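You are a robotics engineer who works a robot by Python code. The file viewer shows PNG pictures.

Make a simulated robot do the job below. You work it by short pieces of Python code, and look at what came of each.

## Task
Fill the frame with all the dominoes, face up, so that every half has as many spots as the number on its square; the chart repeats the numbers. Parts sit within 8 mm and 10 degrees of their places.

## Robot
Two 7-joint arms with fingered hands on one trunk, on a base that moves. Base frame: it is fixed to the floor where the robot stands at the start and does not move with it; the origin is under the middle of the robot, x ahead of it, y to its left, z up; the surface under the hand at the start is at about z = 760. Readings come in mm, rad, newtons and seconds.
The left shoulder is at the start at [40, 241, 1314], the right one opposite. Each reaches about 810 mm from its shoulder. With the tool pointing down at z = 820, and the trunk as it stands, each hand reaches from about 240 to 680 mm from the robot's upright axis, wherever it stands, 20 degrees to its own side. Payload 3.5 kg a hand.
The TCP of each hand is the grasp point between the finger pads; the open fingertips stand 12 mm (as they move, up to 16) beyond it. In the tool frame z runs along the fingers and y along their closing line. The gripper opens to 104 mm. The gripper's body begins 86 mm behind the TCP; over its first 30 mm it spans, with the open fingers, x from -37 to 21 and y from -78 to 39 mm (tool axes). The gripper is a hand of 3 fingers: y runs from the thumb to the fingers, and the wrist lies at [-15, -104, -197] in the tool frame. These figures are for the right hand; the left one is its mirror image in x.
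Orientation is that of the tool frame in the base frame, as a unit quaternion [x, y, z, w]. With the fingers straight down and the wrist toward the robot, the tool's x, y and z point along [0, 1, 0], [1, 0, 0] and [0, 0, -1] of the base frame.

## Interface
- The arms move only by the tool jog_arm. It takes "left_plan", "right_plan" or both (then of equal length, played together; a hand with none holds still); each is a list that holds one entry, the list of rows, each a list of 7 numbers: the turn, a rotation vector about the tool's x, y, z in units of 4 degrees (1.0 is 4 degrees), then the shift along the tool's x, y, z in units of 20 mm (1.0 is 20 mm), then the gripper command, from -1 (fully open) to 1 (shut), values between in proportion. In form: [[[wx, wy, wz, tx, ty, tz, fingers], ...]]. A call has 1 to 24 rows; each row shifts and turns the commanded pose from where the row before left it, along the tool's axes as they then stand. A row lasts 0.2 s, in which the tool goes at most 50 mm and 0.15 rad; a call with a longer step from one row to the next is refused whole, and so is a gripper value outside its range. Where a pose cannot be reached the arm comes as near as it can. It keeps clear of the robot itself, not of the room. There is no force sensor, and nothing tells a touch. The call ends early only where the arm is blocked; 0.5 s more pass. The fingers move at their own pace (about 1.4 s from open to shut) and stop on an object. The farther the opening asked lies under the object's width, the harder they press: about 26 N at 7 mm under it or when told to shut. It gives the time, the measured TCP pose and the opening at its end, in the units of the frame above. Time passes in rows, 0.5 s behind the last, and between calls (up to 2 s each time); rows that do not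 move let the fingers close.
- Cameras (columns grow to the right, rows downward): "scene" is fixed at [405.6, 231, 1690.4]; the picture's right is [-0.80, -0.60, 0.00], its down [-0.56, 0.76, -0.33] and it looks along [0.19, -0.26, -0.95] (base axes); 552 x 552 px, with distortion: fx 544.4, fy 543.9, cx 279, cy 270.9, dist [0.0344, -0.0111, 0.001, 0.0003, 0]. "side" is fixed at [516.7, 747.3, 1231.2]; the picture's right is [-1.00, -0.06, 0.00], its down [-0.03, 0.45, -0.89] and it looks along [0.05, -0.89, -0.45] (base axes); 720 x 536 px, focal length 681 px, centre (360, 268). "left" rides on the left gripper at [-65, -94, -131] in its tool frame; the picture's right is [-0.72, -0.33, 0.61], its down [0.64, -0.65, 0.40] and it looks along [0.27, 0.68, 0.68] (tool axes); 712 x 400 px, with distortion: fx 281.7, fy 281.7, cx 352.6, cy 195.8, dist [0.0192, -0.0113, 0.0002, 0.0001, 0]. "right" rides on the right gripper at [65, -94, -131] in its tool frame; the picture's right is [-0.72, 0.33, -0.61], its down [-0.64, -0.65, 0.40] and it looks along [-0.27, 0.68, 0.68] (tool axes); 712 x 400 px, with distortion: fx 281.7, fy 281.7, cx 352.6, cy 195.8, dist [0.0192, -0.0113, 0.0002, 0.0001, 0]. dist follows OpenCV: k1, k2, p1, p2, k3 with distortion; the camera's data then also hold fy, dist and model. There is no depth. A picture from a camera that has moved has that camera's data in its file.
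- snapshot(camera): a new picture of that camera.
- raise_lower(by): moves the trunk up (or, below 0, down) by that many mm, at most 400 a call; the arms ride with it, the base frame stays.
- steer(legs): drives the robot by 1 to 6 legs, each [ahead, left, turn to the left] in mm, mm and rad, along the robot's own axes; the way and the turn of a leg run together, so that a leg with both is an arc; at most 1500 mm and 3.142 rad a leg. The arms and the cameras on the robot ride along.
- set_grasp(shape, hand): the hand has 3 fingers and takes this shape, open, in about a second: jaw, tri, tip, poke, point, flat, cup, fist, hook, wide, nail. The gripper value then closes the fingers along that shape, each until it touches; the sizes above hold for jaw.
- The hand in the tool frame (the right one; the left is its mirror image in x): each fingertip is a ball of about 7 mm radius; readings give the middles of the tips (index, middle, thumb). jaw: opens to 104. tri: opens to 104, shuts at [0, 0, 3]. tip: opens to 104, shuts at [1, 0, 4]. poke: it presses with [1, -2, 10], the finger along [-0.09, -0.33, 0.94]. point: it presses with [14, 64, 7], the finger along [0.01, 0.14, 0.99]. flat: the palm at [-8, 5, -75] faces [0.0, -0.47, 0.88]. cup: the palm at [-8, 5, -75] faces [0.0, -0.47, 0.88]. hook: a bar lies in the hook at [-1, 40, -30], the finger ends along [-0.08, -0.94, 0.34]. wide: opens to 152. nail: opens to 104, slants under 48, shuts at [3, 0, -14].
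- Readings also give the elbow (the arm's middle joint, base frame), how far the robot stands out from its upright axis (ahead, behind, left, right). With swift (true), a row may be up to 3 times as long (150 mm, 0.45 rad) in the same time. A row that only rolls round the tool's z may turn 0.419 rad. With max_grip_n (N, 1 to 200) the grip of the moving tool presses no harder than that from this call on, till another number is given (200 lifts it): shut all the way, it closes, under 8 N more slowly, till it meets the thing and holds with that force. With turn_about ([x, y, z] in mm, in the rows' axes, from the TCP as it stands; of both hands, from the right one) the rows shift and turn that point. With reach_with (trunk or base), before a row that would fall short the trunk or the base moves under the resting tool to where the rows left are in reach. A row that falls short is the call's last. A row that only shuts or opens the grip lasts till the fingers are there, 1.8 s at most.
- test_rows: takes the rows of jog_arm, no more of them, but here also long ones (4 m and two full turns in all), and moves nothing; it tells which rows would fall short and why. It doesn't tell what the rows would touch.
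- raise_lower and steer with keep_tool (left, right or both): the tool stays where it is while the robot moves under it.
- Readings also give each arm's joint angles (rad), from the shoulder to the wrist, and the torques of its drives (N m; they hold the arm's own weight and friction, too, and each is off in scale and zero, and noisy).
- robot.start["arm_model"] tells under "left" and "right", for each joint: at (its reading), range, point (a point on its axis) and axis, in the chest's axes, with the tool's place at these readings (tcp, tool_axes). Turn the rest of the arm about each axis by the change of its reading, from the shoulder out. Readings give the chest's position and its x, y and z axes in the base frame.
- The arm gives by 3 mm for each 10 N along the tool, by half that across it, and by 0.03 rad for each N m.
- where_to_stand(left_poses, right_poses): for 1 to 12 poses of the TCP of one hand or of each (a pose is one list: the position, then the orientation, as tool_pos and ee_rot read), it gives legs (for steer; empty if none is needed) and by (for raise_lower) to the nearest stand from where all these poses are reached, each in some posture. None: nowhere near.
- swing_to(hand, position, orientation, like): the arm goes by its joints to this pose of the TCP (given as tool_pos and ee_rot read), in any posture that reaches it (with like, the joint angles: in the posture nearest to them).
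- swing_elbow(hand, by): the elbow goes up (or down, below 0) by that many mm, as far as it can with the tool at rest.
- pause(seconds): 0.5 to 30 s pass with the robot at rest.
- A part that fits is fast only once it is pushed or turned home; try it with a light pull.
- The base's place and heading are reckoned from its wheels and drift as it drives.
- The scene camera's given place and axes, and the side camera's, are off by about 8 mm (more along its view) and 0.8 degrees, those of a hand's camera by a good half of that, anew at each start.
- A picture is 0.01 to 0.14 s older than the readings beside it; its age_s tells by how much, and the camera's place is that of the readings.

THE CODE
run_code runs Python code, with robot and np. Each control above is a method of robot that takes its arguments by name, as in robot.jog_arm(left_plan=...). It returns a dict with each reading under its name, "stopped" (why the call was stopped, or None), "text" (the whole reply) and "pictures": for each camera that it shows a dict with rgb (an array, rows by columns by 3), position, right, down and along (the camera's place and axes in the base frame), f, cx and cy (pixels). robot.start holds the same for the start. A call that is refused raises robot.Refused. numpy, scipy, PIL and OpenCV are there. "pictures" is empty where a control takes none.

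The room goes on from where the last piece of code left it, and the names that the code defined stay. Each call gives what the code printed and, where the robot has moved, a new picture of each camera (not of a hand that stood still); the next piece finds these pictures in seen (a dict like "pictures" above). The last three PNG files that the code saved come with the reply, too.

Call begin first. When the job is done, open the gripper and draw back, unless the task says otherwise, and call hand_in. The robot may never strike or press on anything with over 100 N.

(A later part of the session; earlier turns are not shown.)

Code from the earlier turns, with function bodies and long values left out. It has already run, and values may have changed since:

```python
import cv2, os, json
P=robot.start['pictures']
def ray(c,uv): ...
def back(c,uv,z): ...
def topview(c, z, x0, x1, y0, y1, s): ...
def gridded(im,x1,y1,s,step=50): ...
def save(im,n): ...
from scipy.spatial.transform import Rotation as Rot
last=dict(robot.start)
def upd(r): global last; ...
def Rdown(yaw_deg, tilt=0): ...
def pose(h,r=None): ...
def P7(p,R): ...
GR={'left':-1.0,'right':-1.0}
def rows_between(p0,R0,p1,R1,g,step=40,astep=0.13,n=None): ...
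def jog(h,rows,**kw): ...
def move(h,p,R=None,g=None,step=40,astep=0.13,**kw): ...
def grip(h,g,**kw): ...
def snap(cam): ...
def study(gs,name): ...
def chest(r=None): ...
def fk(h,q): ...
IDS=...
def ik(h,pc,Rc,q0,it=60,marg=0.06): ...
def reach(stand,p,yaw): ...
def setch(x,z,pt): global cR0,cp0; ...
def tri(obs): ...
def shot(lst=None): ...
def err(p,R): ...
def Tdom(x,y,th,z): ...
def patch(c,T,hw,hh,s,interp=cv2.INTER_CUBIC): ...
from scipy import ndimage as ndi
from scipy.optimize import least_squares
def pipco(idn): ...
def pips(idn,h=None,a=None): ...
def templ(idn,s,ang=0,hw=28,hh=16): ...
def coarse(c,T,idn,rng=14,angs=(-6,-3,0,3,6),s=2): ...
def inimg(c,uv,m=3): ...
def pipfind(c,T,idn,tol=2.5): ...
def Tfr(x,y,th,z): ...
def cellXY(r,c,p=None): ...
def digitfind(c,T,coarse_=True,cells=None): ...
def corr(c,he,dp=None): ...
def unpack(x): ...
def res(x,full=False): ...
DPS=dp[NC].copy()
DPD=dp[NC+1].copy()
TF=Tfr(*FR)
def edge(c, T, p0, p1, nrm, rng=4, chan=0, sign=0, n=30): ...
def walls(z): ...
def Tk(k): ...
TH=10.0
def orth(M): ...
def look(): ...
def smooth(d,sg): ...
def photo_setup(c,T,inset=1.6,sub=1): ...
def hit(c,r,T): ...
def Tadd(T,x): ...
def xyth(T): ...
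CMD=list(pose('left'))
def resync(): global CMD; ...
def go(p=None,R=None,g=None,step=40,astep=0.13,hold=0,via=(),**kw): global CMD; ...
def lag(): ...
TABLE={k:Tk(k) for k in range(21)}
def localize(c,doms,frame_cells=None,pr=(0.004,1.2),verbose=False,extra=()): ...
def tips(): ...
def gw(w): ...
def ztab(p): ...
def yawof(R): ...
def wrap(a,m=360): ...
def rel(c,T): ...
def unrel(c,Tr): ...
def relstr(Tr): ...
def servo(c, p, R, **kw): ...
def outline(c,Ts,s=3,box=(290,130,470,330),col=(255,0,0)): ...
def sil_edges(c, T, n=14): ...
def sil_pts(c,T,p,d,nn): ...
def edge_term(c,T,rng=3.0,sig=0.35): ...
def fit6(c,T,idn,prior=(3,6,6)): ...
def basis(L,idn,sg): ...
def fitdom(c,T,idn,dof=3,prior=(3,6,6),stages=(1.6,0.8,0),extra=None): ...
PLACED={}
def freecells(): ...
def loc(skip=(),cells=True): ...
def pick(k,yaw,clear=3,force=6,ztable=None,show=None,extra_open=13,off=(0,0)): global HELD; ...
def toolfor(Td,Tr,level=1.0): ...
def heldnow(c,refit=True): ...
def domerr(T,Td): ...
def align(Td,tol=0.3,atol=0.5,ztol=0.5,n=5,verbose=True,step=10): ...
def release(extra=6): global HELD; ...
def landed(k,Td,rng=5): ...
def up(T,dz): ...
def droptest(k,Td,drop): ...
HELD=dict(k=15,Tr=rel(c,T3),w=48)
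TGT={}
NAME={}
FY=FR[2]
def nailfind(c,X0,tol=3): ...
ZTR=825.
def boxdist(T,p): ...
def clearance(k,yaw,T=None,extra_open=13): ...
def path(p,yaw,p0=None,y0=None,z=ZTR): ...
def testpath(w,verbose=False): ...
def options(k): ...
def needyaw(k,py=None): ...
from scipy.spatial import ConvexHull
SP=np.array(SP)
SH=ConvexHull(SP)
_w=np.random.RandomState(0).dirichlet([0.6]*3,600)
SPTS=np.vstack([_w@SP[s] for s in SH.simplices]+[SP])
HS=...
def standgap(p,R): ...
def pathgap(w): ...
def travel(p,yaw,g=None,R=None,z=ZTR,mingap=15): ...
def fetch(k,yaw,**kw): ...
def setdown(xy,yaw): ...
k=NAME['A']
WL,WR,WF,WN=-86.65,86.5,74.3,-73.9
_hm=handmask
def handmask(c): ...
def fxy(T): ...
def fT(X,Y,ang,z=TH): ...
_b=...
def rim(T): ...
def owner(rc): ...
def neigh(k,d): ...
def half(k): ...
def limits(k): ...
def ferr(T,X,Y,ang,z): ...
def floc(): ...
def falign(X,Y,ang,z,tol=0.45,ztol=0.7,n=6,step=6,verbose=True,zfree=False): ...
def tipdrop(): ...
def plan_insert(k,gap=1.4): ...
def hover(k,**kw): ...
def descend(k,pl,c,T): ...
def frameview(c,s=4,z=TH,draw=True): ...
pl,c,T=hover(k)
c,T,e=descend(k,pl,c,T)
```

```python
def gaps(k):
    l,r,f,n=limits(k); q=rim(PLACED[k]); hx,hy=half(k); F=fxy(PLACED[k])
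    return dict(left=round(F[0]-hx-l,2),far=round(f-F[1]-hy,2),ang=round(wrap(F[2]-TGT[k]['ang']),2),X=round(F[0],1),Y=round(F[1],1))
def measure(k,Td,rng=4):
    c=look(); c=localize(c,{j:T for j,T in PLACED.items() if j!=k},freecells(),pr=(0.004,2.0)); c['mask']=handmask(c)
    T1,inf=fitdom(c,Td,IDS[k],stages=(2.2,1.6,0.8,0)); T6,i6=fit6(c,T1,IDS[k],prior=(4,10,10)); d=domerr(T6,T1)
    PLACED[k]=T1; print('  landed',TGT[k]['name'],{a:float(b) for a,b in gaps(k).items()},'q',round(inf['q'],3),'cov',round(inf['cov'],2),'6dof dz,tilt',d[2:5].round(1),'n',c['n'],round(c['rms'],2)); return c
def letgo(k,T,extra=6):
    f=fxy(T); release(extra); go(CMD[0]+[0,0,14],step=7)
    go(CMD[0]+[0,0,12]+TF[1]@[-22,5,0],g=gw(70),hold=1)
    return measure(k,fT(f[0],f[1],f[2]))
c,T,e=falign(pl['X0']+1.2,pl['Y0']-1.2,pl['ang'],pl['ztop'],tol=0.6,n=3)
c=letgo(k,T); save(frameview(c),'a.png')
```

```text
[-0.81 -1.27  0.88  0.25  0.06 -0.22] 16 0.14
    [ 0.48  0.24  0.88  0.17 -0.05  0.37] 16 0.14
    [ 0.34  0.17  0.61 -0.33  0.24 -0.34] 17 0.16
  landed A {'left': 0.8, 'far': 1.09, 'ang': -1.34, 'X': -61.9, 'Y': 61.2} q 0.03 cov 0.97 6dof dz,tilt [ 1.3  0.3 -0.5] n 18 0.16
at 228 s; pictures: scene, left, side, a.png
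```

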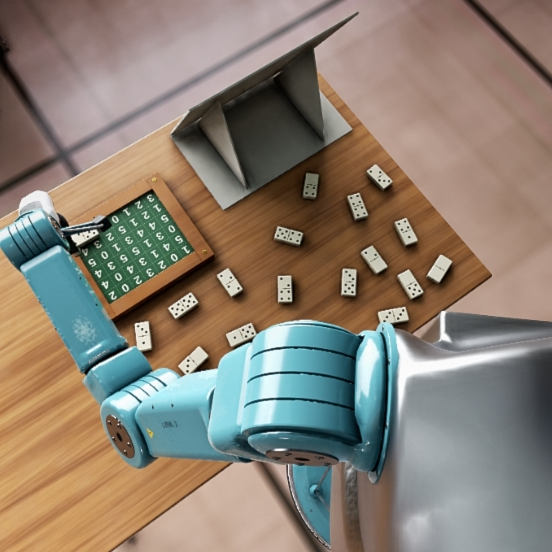

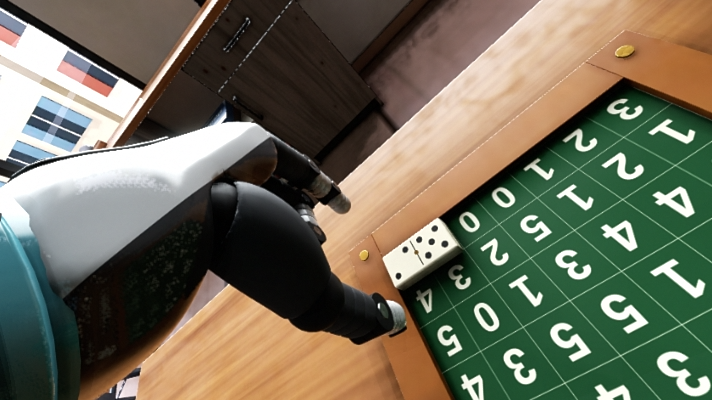

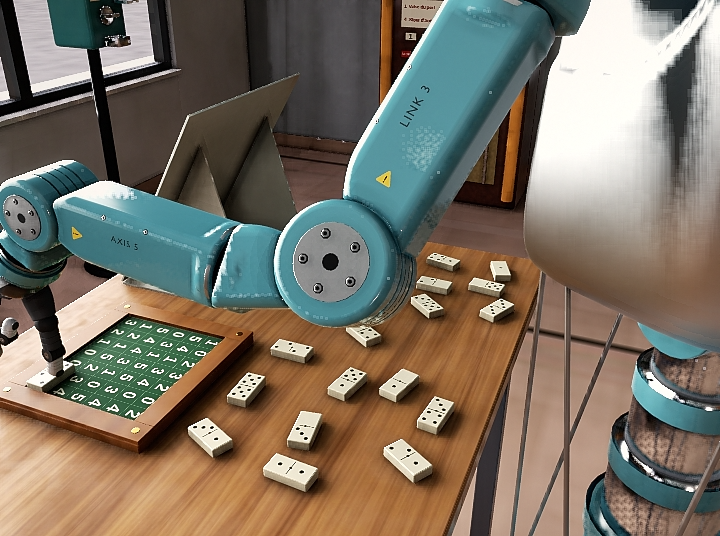

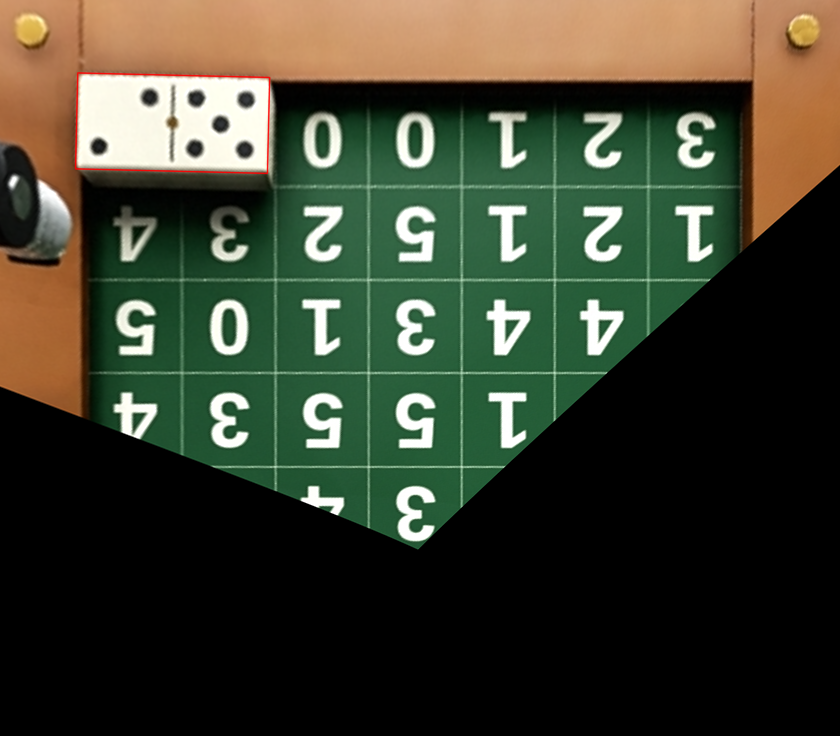

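```python
RP=Rdown(FY,12)
def thumb_to(c,XYZ,via=(),step=10,**kw):
    th=tips()[2]; tw=c['tp']+c['tR']@th; off=CMD[0]-tw
    W=lambda q:TF[0]+TF[1]@np.array(q,float)+off
    return go(W(XYZ),via=[(W(q[:3]),None,q[3]) for q in via],step=step,**kw)
def thumb_at(c): return TF[1].T@(c['tp']+c['tR']@tips()[2]-TF[0])
def push(k,ax,along=0,dist=6.3,zc=9.0,start=3.5,goal=None):
    hx,hy=half(k); F=fxy(PLACED[k]); l,r,f,n=limits(k)
    if ax=='Y': a=np.array([F[0]+along,F[1]-hy-7.5-start,zc]); b=np.array([a[0],(f-2*hy if goal is None else goal)-dist,zc])
    else: a=np.array([F[0]+hx+7.5+start,F[1]+along,zc]); b=np.array([(l+2*hx if goal is None else goal)+dist,a[1],zc])
    th=np.array([0.3,-42.5,2.5]); p=TF[0]+TF[1]@(a+[0,0,14])-RP.apply(th)
    assert standgap(p,RP)>10
    go(p,RP,g=gw(70),hold=1,step=20); c=floc(); thumb_to(c,a,step=5,hold=1); c=floc(); t0=thumb_at(c)
    thumb_to(c,b,step=1.5,hold=1); c=floc(); t1=thumb_at(c)
    go(CMD[0]+TF[1]@((a-b)/np.linalg.norm(a-b)*3+[0,0,16]),via=[(CMD[0]+TF[1]@((a-b)/np.linalg.norm(a-b)*3),None,3)],step=8,hold=1)
    print('  push',TGT[k]['name'],ax,'start err',(t0-a).round(1),'end err',(t1-b).round(1))
def view(X,Y,z=38,yaw=None):
    go(TF[0]+TF[1]@[X,Y,z],Rdown(FY if yaw is None else yaw),g=gw(70),hold=1,step=25)
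push(k,'Y'); view(-85,66); c=measure(k,PLACED[k])
push(k,'X'); view(-85,66); c=measure(k,PLACED[k]); print(c['dp'])
cs=[c]
for X,Y,z,yw in((-110,110,45,FY),(-120,90,45,-70),(-70,120,50,20)):
    view(X,Y,z,yw); cs.append(measure(k,PLACED[k])); print(cs[-1]['dp'])
ob={}
for c in cs:
    for j,uv in pipfind(c,PLACED[k],IDS[k]): ob.setdefault(j,[]).append((c,uv))
print(np.array([TF[1].T@(tri(v)-TF[0]) for v in ob.values()]))
```

```text
push A Y start err [ 0.  -0.9 -0.7] end err [-0.  -0.5 -1.7]
  landed A {'left': 0.49, 'far': -0.72, 'ang': 0.01, 'X': -62.2, 'Y': 63.0} q 0.036 cov 0.97 6dof dz,tilt [ 1.1 -0.4  0.1] n 18 0.13
  push A X start err [1.  0.5 0.2] end err [0.5 0.1 0.1]
  landed A {'left': -0.41, 'far': -0.72, 'ang': 0.0, 'X': -63.1, 'Y': 63.0} q 0.033 cov 0.97 6dof dz,tilt [ 1.1 -0.4 -0. ] n 19 0.16
[ 0.    -0.002  0.    -1.175  0.037 -0.2  ]
  landed A {'left': -0.22, 'far': -0.32, 'ang': 0.02, 'X': -62.9, 'Y': 62.6} q 0.028 cov 0.97 6dof dz,tilt [ 0.6 -0.1 -0.6] n 6 0.22
[-0.005 -0.001  0.    -1.891  0.039 -0.731]
  landed A {'left': 0.44, 'far': -0.52, 'ang': 0.11, 'X': -62.2, 'Y': 62.8} q 0.032 cov 0.97 6dof dz,tilt [ 1.2 -0.2  0.2] n 30 0.09
[ 0.    -0.002  0.     0.158 -0.599 -0.116]
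  landed A {'left': -0.56, 'far': -0.94, 'ang': -0.11, 'X': -63.2, 'Y': 63.2} q 0.029 cov 0.5 6dof dz,tilt [0.2 0.4 0. ] n 0 9
[0. 0. 0. 0. 0. 0.]
[[-81.011  56.591  10.412]
 [-68.61   68.458  11.092]
 [-57.026  56.561  10.504]
 [-44.627  68.949  10.491]
 [-57.058  68.959  10.477]
 [-44.649  56.553  10.532]
 [-50.827  62.77   10.464]]
at 247 s; pictures: scene, left, side
```

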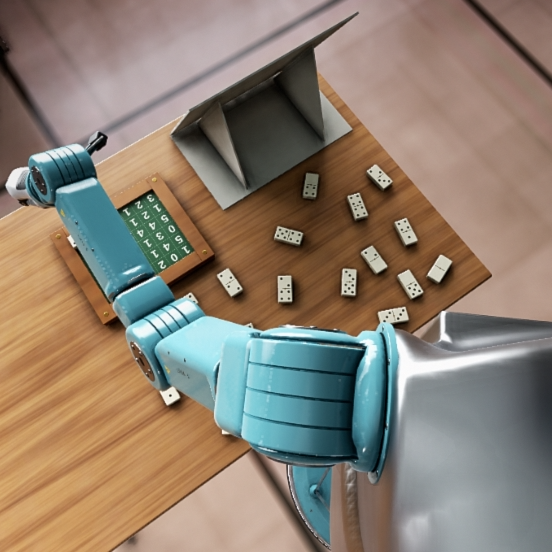

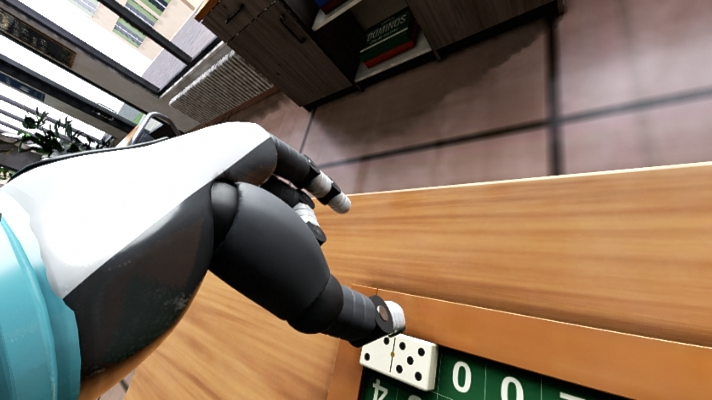

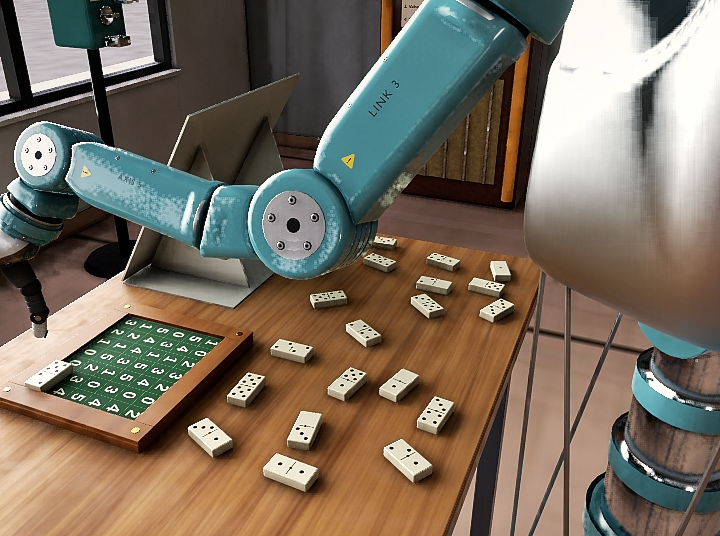

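```python
ZP=10.9
def fT(X,Y,ang,z=None): return TF[0]+TF[1]@[X,Y,ZP if z is None else z],TF[1]@Rot.from_euler('z',ang,degrees=True).as_matrix()
def tipdrop(): return 0.5*(11.5+tips()[0][2]+6.8)-HELD['Tr'][0][2]
def plan_insert(k,gap=1.4):
    hx,hy=half(k); l,r,f,n=limits(k)
    sx=99 if r is None else r-l-2*hx; sy=99 if n is None else f-n-2*hy
    under=ZP if any(j in PLACED for j in neigh(k,(-1,0))|neigh(k,(1,0))) else 5.0
    return dict(X0=l+hx,Y0=f-hy,gx=min(gap,sx/2),gy=min(gap,sy/2),sx=sx,sy=sy,ztop=under+0.0+tipdrop(),ang=TGT[k]['ang'],under=under)
def fit3(c,T,idn,stages=(1.6,0.8,0)):
    T1,inf=fitdom(c,T,idn,3,stages=stages)
    if sum(idn)<=2 and inf['cov']>0:
        T1,inf=fitdom(c,T1,idn,3,stages=(0,),extra=edge_term(c,T1,1.8,0.5))
    return T1,inf
def heldnow(c,refit=True):
    T=unrel(c,HELD['Tr']); T1,inf=fit3(c,T,IDS[HELD['k']],stages=(0.8,0))
    if inf['q']<0.1: return T1,inf
    print('held fit poor',inf['q']); return T,None
def hover(k,**kw):
    pl=plan_insert(k,**kw)
    if IDS[k][0]==IDS[k][1]:
        y=yawof(toolfor(fT(0,0,pl['ang']),HELD['Tr'])[1])
        if abs(wrap(y-FY))>100: TGT[k]['ang']=pl['ang']=wrap(pl['ang']+180); TGT[k]['cells']=TGT[k]['cells'][::-1]
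    print(TGT[k]['name'],{a:round(float(b),2) for a,b in pl.items()})
    zh=2*ZP+2.2; X=pl['X0']+pl['gx']; Y=pl['Y0']-pl['gy']
    p,R=toolfor(fT(X,Y,pl['ang'],zh+5),HELD['Tr']); assert abs(wrap(yawof(R)-FY))<10
    travel(p,yawof(R),R=R,mingap=10)
    c=floc(); T,inf=fit6(c,unrel(c,HELD['Tr']),IDS[k],prior=(0.5,2,2)); Tr=rel(c,T)
    print('   in hand',relstr(Tr),'q',round(inf['q'],3),'frame offset',c['dp'][3:].round(1))
    if np.linalg.norm(Tr[0]-HELD['Tr'][0])>1.5: raise RuntimeError('moved in hand')
    c,T,e=falign(X,Y,pl['ang'],zh,tol=0.5,ztol=1.2); return pl,c,T
def measure(k,Td,rng=4):
    c=look(); c=localize(c,{j:T for j,T in PLACED.items() if j!=k},freecells(),pr=(0.004,2.0)); c['mask']=handmask(c)
    T1,inf=fitdom(c,Td,IDS[k],stages=(2.2,1.6,0.8,0)); T6,i6=fit6(c,T1,IDS[k],prior=(4,10,10)); d=domerr(T6,T1)
    PLACED[k]=T1; print('  landed',TGT[k]['name'],{a:float(b) for a,b in gaps(k).items()},'q',round(inf['q'],3),'cov',round(inf['cov'],2),'6dof dz,tilt',d[2:5].round(1),'n',c['n'],round(c['rms'],2)); return c
view(-85,66); c=measure(k,fT(-62.7,62.3,0))
k=NAME['B']; c=fetch(k,-179.5); save(outline(c,[unrel(c,HELD['Tr'])],5),'a.png')
```

```text
landed A {'left': -0.22, 'far': -0.13, 'ang': 0.01, 'X': -62.9, 'Y': 62.4} q 0.031 cov 0.97 6dof dz,tilt [ 0.2 -0.3 -0. ] n 19 0.17
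pick 0 e [-0.2 -0.5 -0.3] w 21.2 | on table pos [-0.31 -1.73  2.92] yaw 179.3 tilt 0.0,-0.2 | lifted pos [-0.22 -0.98  3.15] yaw 178.6 tilt 1.6,0.9 q 0.081 0.18
at 260 s; pictures: scene, left, side, a.png
```

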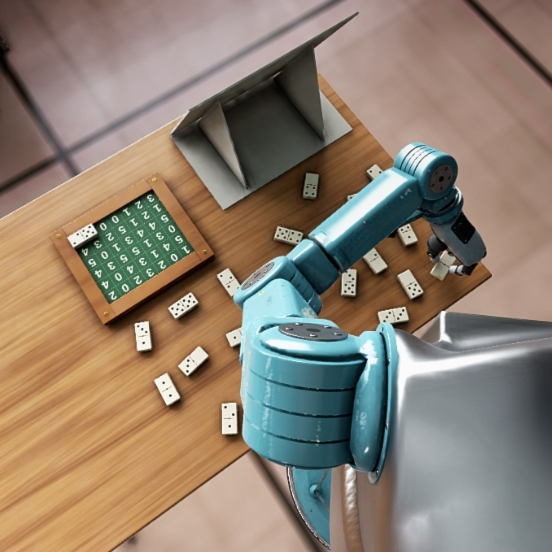

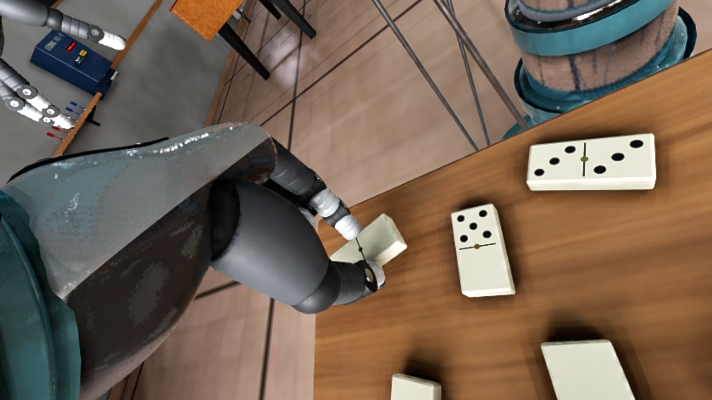

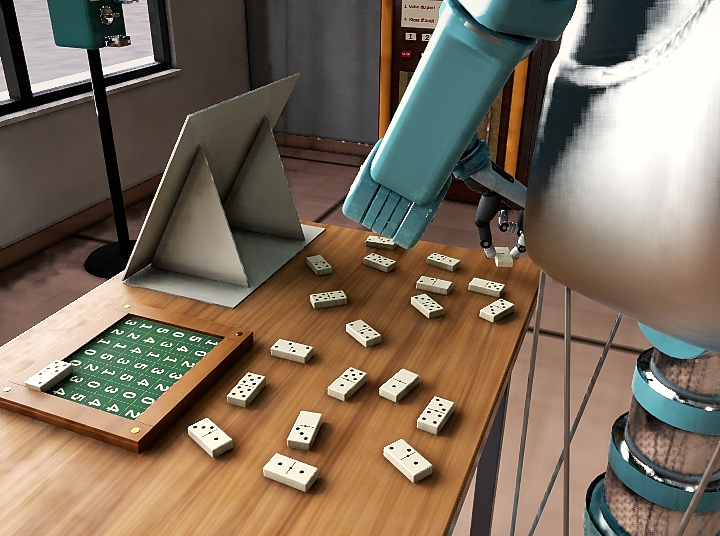

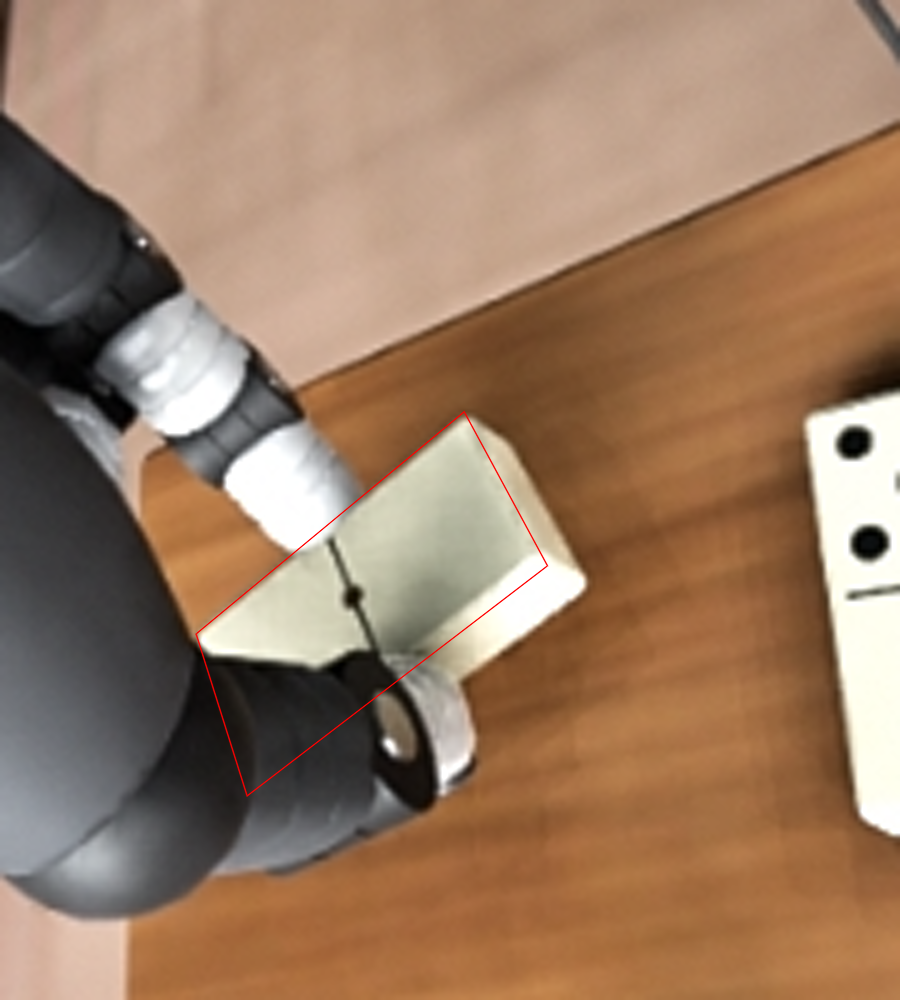

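```python
def curyaw(): return wrap(yawof(CMD[1])+60)-60
def remeasure(ks,X=None,Y=None):
    c=look(); c=localize(c,{j:T for j,T in PLACED.items() if j not in ks},freecells(),pr=(0.004,2.0)); c['mask']=handmask(c)
    for j in ks:
        T1,inf=fit3(c,PLACED[j],IDS[j])
        if inf['cov']>0.6 and inf['q']<0.08: PLACED[j]=T1
        else: print('  not seen well',TGT[j]['name'],round(inf['cov'],2),round(inf['q'],3))
    print('  ',{TGT[j]['name']:tuple(float(b) for b in gaps(j).values()) for j in ks},'n',c['n'],round(c['rms'],2),c['dp'][3:].round(1)); return c
def viewof(k):
    F=fxy(PLACED[k]); view(F[0]-22,F[1]+4)
def tidy(k,tolg=0.45):
    for it in range(2):
        g=gaps(k); did=False
        if (g['far']>tolg or abs(g['ang'])>0.8) and None not in neigh(k,(1,0)): push(k,'Y'); did=True; viewof(k); remeasure([k]); g=gaps(k)
        if (g['left']>tolg or abs(g['ang'])>0.8) and None not in neigh(k,(0,1)): push(k,'X'); did=True; viewof(k); remeasure([k])
        if not did: break
        tolg=0.6
def lay(k,gap=1.4,final=None):
    if abs(curyaw()-FY)>30 or CMD[0][1]<0: travel((630,150,ZTR),np.clip(curyaw(),-70,-10))
    pl,c,T=hover(k,gap=gap); c,T,e=descend(k,pl,c,T)
    gx=pl['gx']+e[0]; gy=pl['gy']-e[1]
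    if e[2]>1.6 or abs(e[4:]).max()>3.5 or min(gx,gy)<0.2 or pl['sx']-gx<0.3 or pl['sy']-gy<0.3 or max(gx,gy)>2.6:
        c,T,e=falign(pl['X0']+pl['gx'],pl['Y0']-pl['gy'],pl['ang'],pl['ztop'],tol=0.7,ztol=1.3,n=3)
        if e[2]>2 or abs(e[4:]).max()>4: raise RuntimeError('not going in')
    return letgo(k,T)
Tr=HELD['Tr']; HELD['Tr']=(np.array([-0.3,-1.3,3.0]),np.diag([1,-1,-1.])@Rot.from_euler('z',179.1,degrees=True).as_matrix())
c=lay(k,gap=1.8); save(frameview(c),'a.png')
```

```text
B {'X0': -14.87, 'Y0': 62.3, 'gx': 1.8, 'gy': 1.8, 'sx': 99.0, 'sy': 99.0, 'ztop': 13.05, 'ang': 0.0, 'under': 5.0}
   in hand pos [-0.6   6.    2.49] yaw 180.0 tilt 0.3,1.3 q 0.1 frame offset [-0.1  1.5 -0.2]
Traceback (most recent call last):
  File "code37", line 28, in <module>
    c=lay(k,gap=1.8); save(frameview(c),'a.png')
  File "code37", line 21, in lay
    pl,c,T=hover(k,gap=gap); c,T,e=descend(k,pl,c,T)
           ~~~~~^^^^^^^^^^^
  File "code36", line 30, in hover
    if np.linalg.norm(Tr[0]-HELD['Tr'][0])>1.5: raise RuntimeError('moved in hand')
                                                ^^^^^^^^^^^^^^^^^^^^^^^^^^^^^^^^^^^
RuntimeError: moved in hand
at 267 s; pictures: scene, left, side
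```

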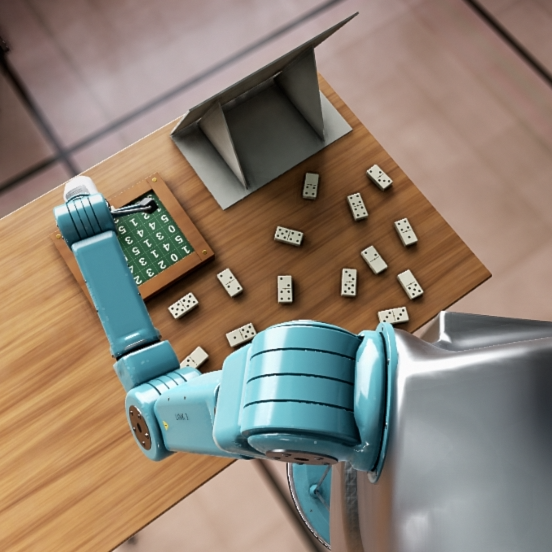

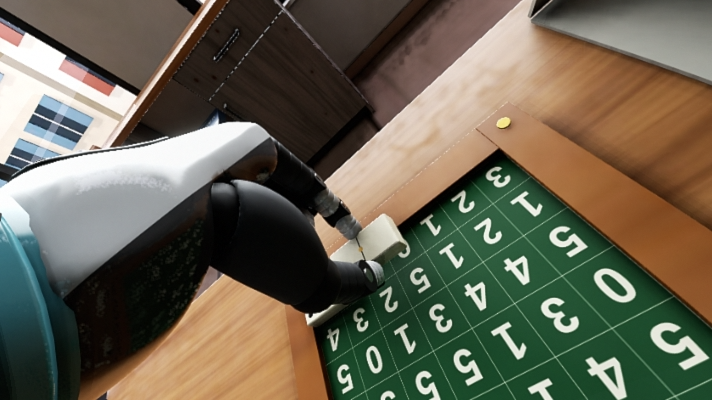

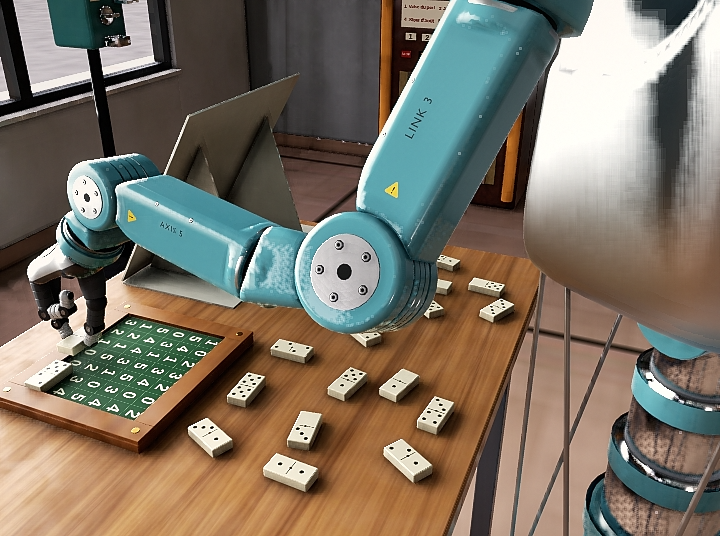

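```python
def fitdom(c,T,idn,dof=3,prior=(3,6,6),stages=(1.6,0.8,0),extra=None,pp_=(6,6,10)):
    T0=T; x=np.zeros(dof)
    if sum(idn)==0: pp_=(pp_[0],min(pp_[1],0.5 if extra is None else 1.0),pp_[2])
    for st in stages:
        su=photo_setup(c,Tadd(T0,x),inset=1.6+st)
        if su is None: return T0,dict(q=9,cov=0,sd=np.ones(dof)*9,x=x,co=np.zeros(9))
        r,I,mmpx,cov=su; sg=max(st,0.55*mmpx); w0=np.percentile(I,65)
        L=hit(c,r,Tadd(T0,x)); pp,ln,_=basis(L,idn,1.0)
        keep=~((I<0.6*w0)&(pp<0.03)&(ln<0.02)) if st<1 else np.ones(len(I),bool)
        r=r[keep]; I=I[keep]/w0; wt=np.ones(len(I)); sc=0.06 if sum(idn)>0 else 0.2
        def f(x,ret=False):
            L=hit(c,r,Tadd(T0,x)); pp,ln,dr=basis(L,idn,sg); u=L[:,0]/24; v=L[:,1]/12; b=1-pp
            A=np.c_[b,b*u,b*v,pp+1e-9,ln,b*u*u,b*v*v,b*u*v,dr+1e-9*u]
            co=np.linalg.lstsq(A*wt[:,None],I*wt,rcond=None)[0]; e=(A@co-I)
            if ret: return e,co
            ex=[] if extra is None or st>0 else extra(Tadd(T0,x))
            return np.r_[e*wt/sc,x[:3]/np.array(pp_),x[3:]/np.array(prior)[:dof-3],ex]
        for rep in range(2):
            S=least_squares(f,x,max_nfev=12); x=S.x; e,co=f(x,True); wt=1/np.sqrt(1+(e/0.15)**2)
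    sd=np.sqrt(np.diag(np.linalg.inv(S.jac.T@S.jac)))
    return Tadd(T0,x),dict(q=float(np.sqrt((e**2).mean())),cov=cov*keep.mean(),x=x,sd=sd,co=co,n=len(e))
def heldnow(c,refit=True):
    T=unrel(c,HELD['Tr']); idn=IDS[HELD['k']]
    if sum(idn)<=1: T1,inf=fitdom(c,T,idn,3,stages=(0,),extra=edge_term(c,T,2,0.5),pp_=(1,0.5,1))
    else: T1,inf=fitdom(c,T,idn,3,stages=(0.8,0))
    if inf['q']<0.12: return T1,inf
    print('held fit poor',inf['q']); return T,None
c=floc(); T,inf=heldnow(c); print(relstr(rel(c,T)),inf); T6,inf=fit6(c,unrel(c,HELD['Tr']),IDS[k],prior=(0.5,2,2)); print(relstr(rel(c,T6)))
save(outline(c,[T],5),'a.png')
```

```text
pos [-0.47 -0.56  3.  ] yaw 179.0 tilt 0.0,-0.0 {'q': 0.07039584549111358, 'cov': np.float64(0.6611557056887473), 'x': array([ 0.157,  0.746, -0.064]), 'sd': array([0.059, 0.1  , 0.329]), 'co': array([ 0.865, -0.044, -0.035,  0.   , -0.738,  0.406, -0.031,  0.095, -0.   ]), 'n': 1314}
pos [-0.86 -1.39  2.11] yaw 179.3 tilt -0.5,1.1
at 267 s; pictures: a.png
```

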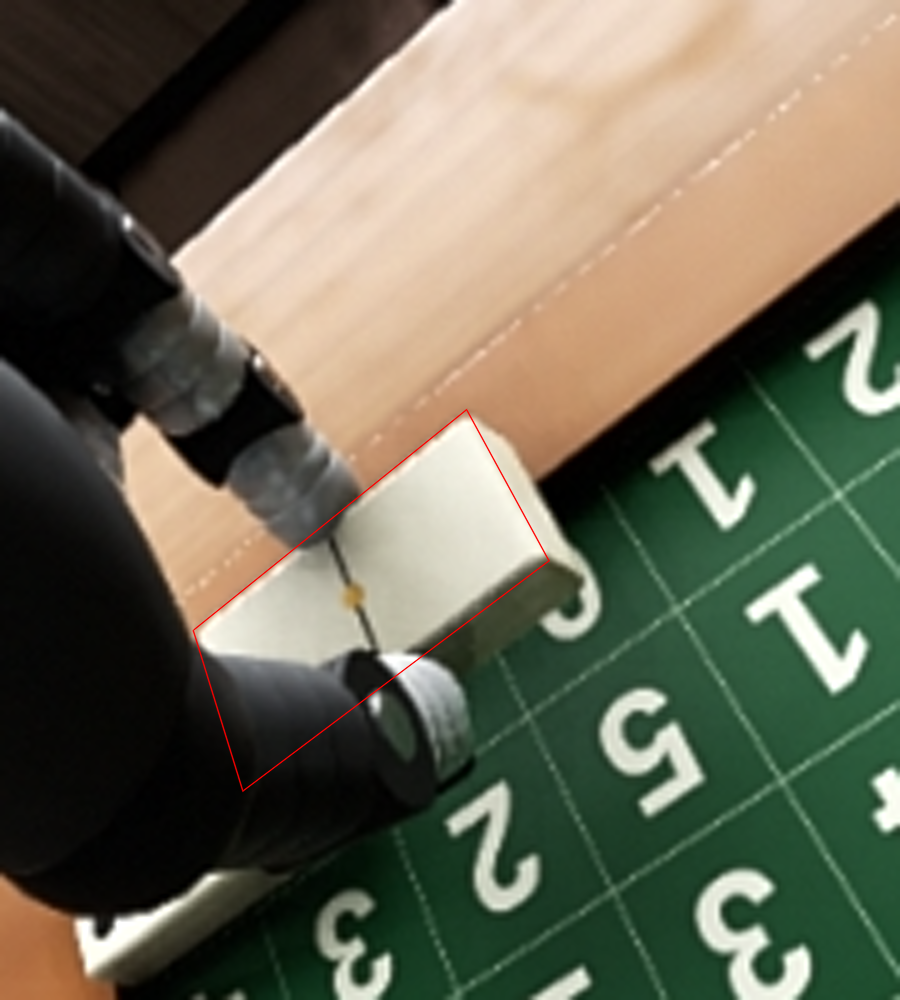

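```python
HELD['Tr']=(np.array([-0.55,-0.8,2.7]),rel(c,T)[1])
def measure(k,Td,rng=4):
    c=look(); c=localize(c,{j:T for j,T in PLACED.items() if j!=k},freecells(),pr=(0.004,2.0)); c['mask']=handmask(c)
    T1,inf=fit3(c,Td,IDS[k],stages=(2.2,1.6,0.8,0))
    if sum(IDS[k])==0: T1,inf=fit3(c,T1,IDS[k],stages=(0,))
    T6,i6=fit6(c,T1,IDS[k],prior=(4,10,10)); d=domerr(T6,T1)
    PLACED[k]=T1; print('  landed',TGT[k]['name'],{a:float(b) for a,b in gaps(k).items()},'q',round(inf['q'],3),'cov',round(inf['cov'],2),'6dof dz,tilt',d[2:5].round(1),'n',c['n'],round(c['rms'],2))
    c['flat']=abs(d[2])<1.8 and abs(d[3:5]).max()<3.5 and inf['q']<0.075
    return c
c=lay(k,gap=1.8)
if c['flat']: tidy(k); c=remeasure([NAME['A'],k])
save(frameview(c),'a.png')
```

```text
B {'X0': -14.87, 'Y0': 62.3, 'gx': 1.8, 'gy': 1.8, 'sx': 99.0, 'sy': 99.0, 'ztop': 13.35, 'ang': 0.0, 'under': 5.0}
   in hand pos [-0.94 -1.47  1.96] yaw 179.5 tilt -0.7,0.9 q 0.069 frame offset [-0.4 -0.3  0. ]
    [-1.28 -2.02  7.61 -0.26 -0.12 -0.43] 18 0.11
    [ 0.51 -0.21  1.42 -0.04  0.11  0.01] 16 0.12
    [-0.31  0.09  0.   -0.14  0.11  0.08] 16 0.14
   down [-0.4   0.89  0.74  0.11  0.14 -0.11] shift in hand [-0.01 -0.02 -0.  ]
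  landed B {'left': 0.85, 'far': 1.95, 'ang': -0.51, 'X': -14.0, 'Y': 60.4} q 0.018 cov 0.97 6dof dz,tilt [-0.2  2.4 -1.2] n 19 0.1
  push B Y start err [ 0.  -0.7  0.4] end err [-0.1 -0.1  0.4]
   {'B': (0.84, 3.47, 0.6, -14.0, 58.8)} n 23 0.1 [-0.8  0.1  0.6]
  push B X start err [ 0.5 -0.1 -0.2] end err [ 1.5 -1.4 -0.8]
  not seen well B 0.83 0.089
   {'B': (0.84, 3.47, 0.6, -14.0, 58.8)} n 22 0.11 [-1.1  0.8 -0.3]
  push B Y start err [-0.2  0.5  0.9] end err [-0.4 -0.8 -1. ]
  not seen well B 0.8 0.098
   {'B': (0.84, 3.47, 0.6, -14.0, 58.8)} n 22 0.14 [-1.2  0.  -0.9]
  push B X start err [-0.6  1.4  0.1] end err [ 1.1 -0.2 -0. ]
  not seen well B 0.84 0.089
   {'B': (0.84, 3.47, 0.6, -14.0, 58.8)} n 23 0.14 [-1.1 -0.1  0.8]
  not seen well B 0.85 0.089
   {'A': (-0.17, 0.07, -0.51, -62.8, 62.2), 'B': (0.69, 3.47, 0.6, -14.0, 58.8)} n 18 0.13 [-1.  -0.   0.5]
at 297 s; pictures: scene, left, side, a.png
```

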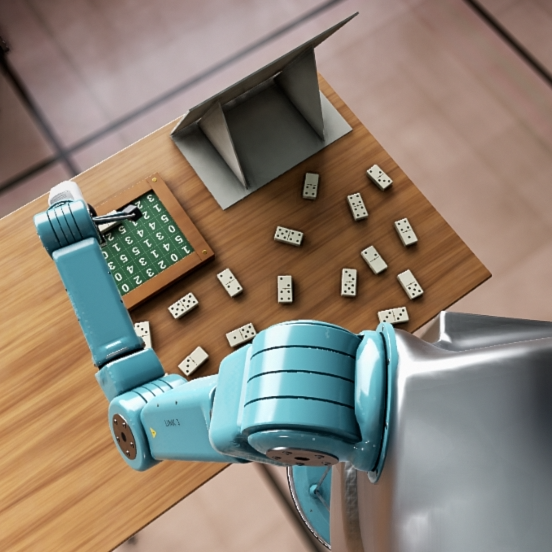

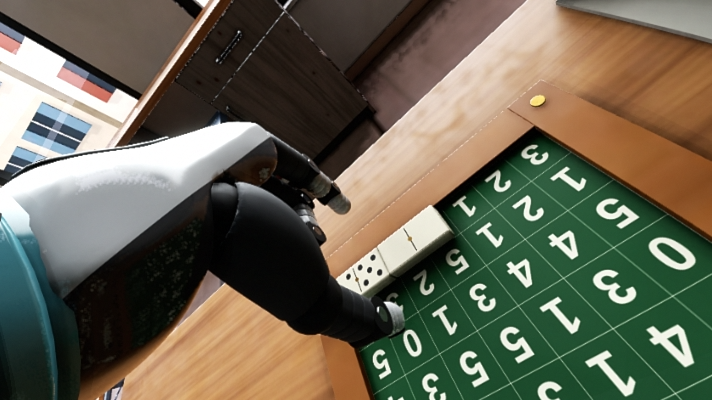

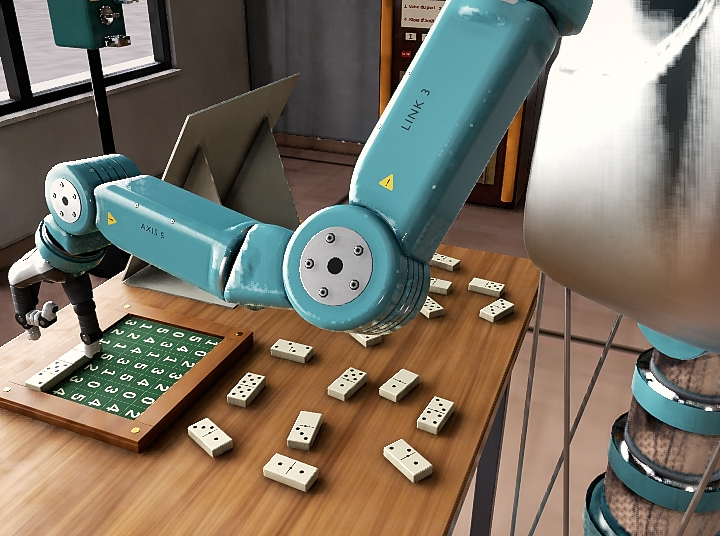

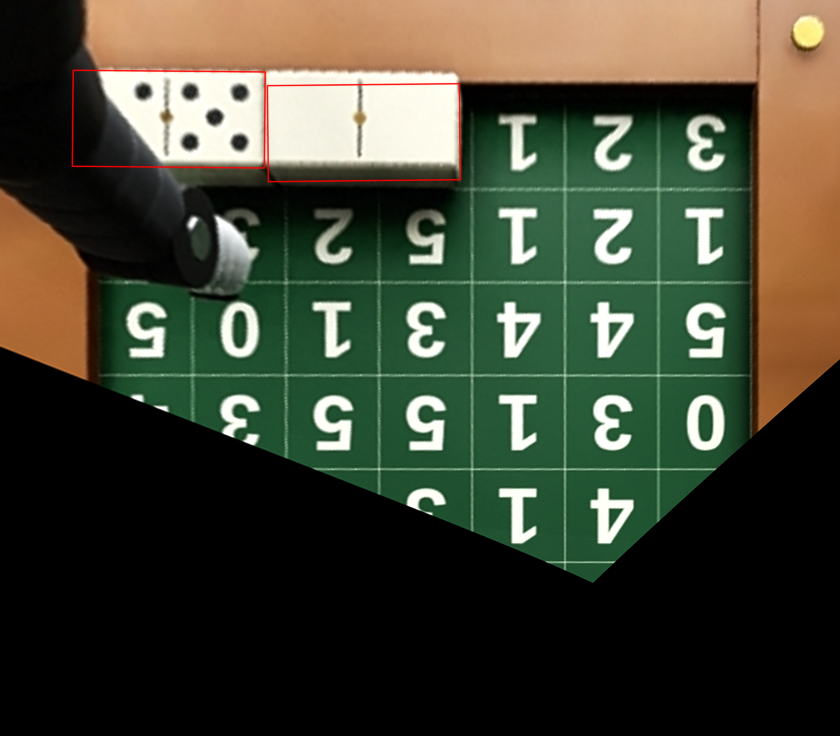

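```python
def pincentre(c,T):
    s=8; im=patch(c,T,7,7,s).astype(np.float32); u=(np.arange(14*s)+.5)/s-7; U,V=np.meshgrid(u,-u)
    b=im[...,2]; bg=np.percentile(b,70); d=np.clip(1-b/bg,0,1)
    d=cv2.morphologyEx(d,cv2.MORPH_OPEN,cv2.getStructuringElement(cv2.MORPH_ELLIPSE,(15,15)))*(np.hypot(U,V)<5)*(abs(U)<3)
    if d.max()<0.2: return None
    j=np.unravel_index(cv2.GaussianBlur(d,(0,0),6).argmax(),d.shape); w=np.clip(d-0.5*d.max(),0,None)*(np.hypot(U-U[j],V-V[j])<2.3)
    return np.array([(w*U).sum(),(w*V).sum()])/w.sum()
def fit3(c,T,idn,stages=(1.6,0.8,0)):
    if sum(idn)==0:
        q=pincentre(c,T)
        if q is not None: T=Tadd(T,[q[0],q[1],0])
        return fitdom(c,T,idn,3,stages=(0.8,0),pp_=(2,0.1,5))
    return fitdom(c,T,idn,3,stages=stages)
PLACED[k]=fT(-14.7,62.3,0); c=remeasure([k]); PLACED[NAME['A']]=fT(-62.8,62.35,-0.2); print(gaps(k))
k=NAME['F']; print(options(k),needyaw(k), standgap(np.r_[TABLE[k][0][:2],774],Rdown(-70.5)),standgap(np.r_[TABLE[k][0][:2],774],Rdown(19.5)))
travel((640,120,ZTR),-50)
c=fetch(k,-70.5)
```

```text
{'B': (-0.07, 0.42, -0.75, -14.8, 61.9)} n 23 0.1 [-1.  -0.   0.5]
{'left': np.float64(-0.03), 'far': np.float64(0.42), 'ang': np.float64(-0.75), 'X': np.float64(-14.8), 'Y': np.float64(61.9)}
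[(np.float64(-160.5), 'ends', 65.3, True), (np.float64(-70.5), 'sides', 40.9, True), (np.float64(19.5), 'ends', 65.3, True)] -160.4800508360359 62.938886904458144 55.22203560552015
pick 16 e [-0.8 -0.1  0.1] w 18.7 | on table pos [ 0.63 -1.49  4.  ] yaw 179.8 tilt 0.2,-0.1 | lifted pos [ 0.47 -1.99  3.67] yaw 179.1 tilt 0.1,2.7 q 0.042 0.18
at 306 s; pictures: scene, left, side
```

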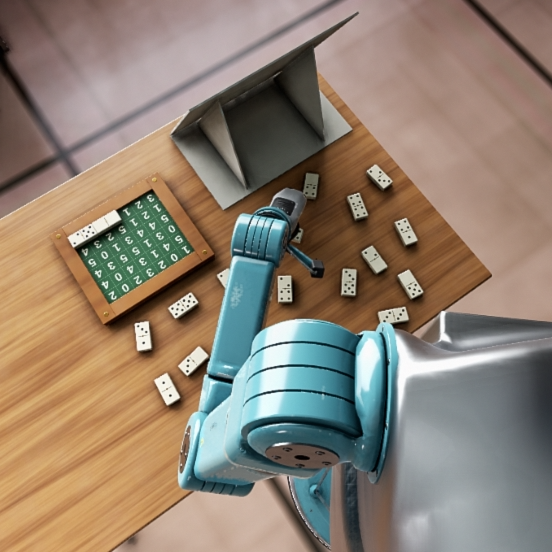

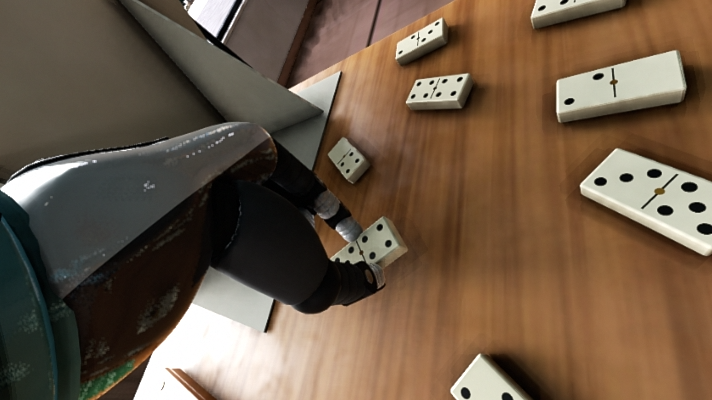

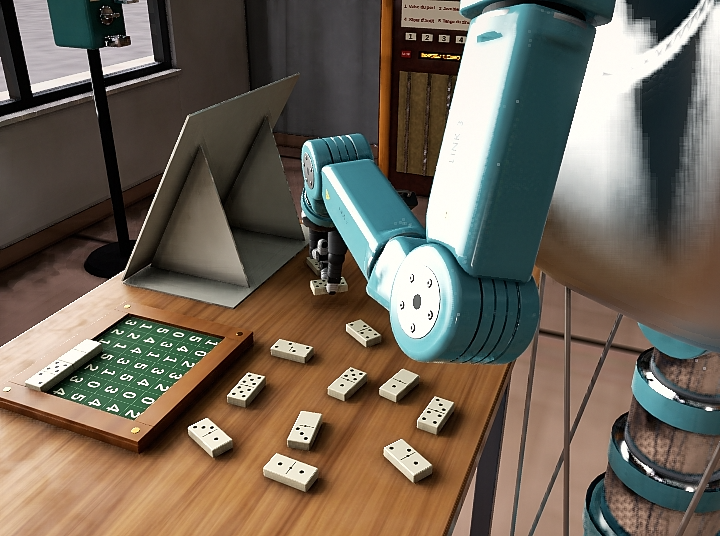

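```python
STAGE=(700,300)
def heldneed():
    k=HELD['k']; th=xyth((np.zeros(3),CMD[1].as_matrix()@HELD['Tr'][1]))[2]
    D=wrap(FY-90+TGT[k]['ang']-th); o=wrap(curyaw()+D-FY)
    return wrap(o,180) if IDS[k][0]==IDS[k][1] else o     # 0 when the grip is the right one
def regrip():
    k=HELD['k']; o=heldneed()
    if abs(o)<20: return
    y2=5 if 60<o<120 else (-110 if -120<o<-60 else -140)
    if CMD[0][1]<0: travel((610,130,ZTR),np.clip(curyaw(),-110,-10))
    setdown(STAGE,y2); y=needyaw(k)
    if IDS[k][0]==IDS[k][1]: y=wrap(y+45,180)-45
    return fetch(k,y)
print(heldneed()); c=regrip(); print(heldneed())
c=lay(k); save(frameview(c),'a.png')
```

```text
90.92051306850243
set down 16 [699.8 299.4 -86.6] q 0.03 n 14 elbow [329.3, 374.3, 1037.4]
pick 16 e [-0.2  0.6  0.1] w 43.0 | on table pos [ 0.55 -1.63  3.1 ] yaw -89.9 tilt -0.1,0.0 | lifted pos [ 0.23 -2.1   2.43] yaw -89.7 tilt -0.2,-0.5 q 0.036 0.08
-0.2520531413747449
F {'X0': -74.65, 'Y0': 26.35, 'gx': 1.4, 'gy': 1.4, 'sx': 99.0, 'sy': 99.0, 'ztop': 19.67, 'ang': 90.0, 'under': 10.9}
   in hand pos [-0.04 -2.17  2.42] yaw -90.1 tilt 0.3,-0.9 q 0.051 frame offset [-0.9  0.  -0.2]
    [-0.29 -2.84 10.11 -0.27 -0.01 -0.25] 31 0.11
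    [ 0.48  0.4  -0.61 -0.29 -0.03 -0.29] 30 0.13
   down [ 0.19  0.05  0.36 -0.33  0.02 -0.49] shift in hand [-0.24 -0.19 -0.  ]
  landed F {'left': 2.14, 'far': 2.22, 'ang': -0.59, 'X': -72.5, 'Y': 24.1} q 0.035 cov 0.97 6dof dz,tilt [ 0.5  0.2 -0.3] n 29 0.11
at 333 s; pictures: scene, left, side, a.png
```

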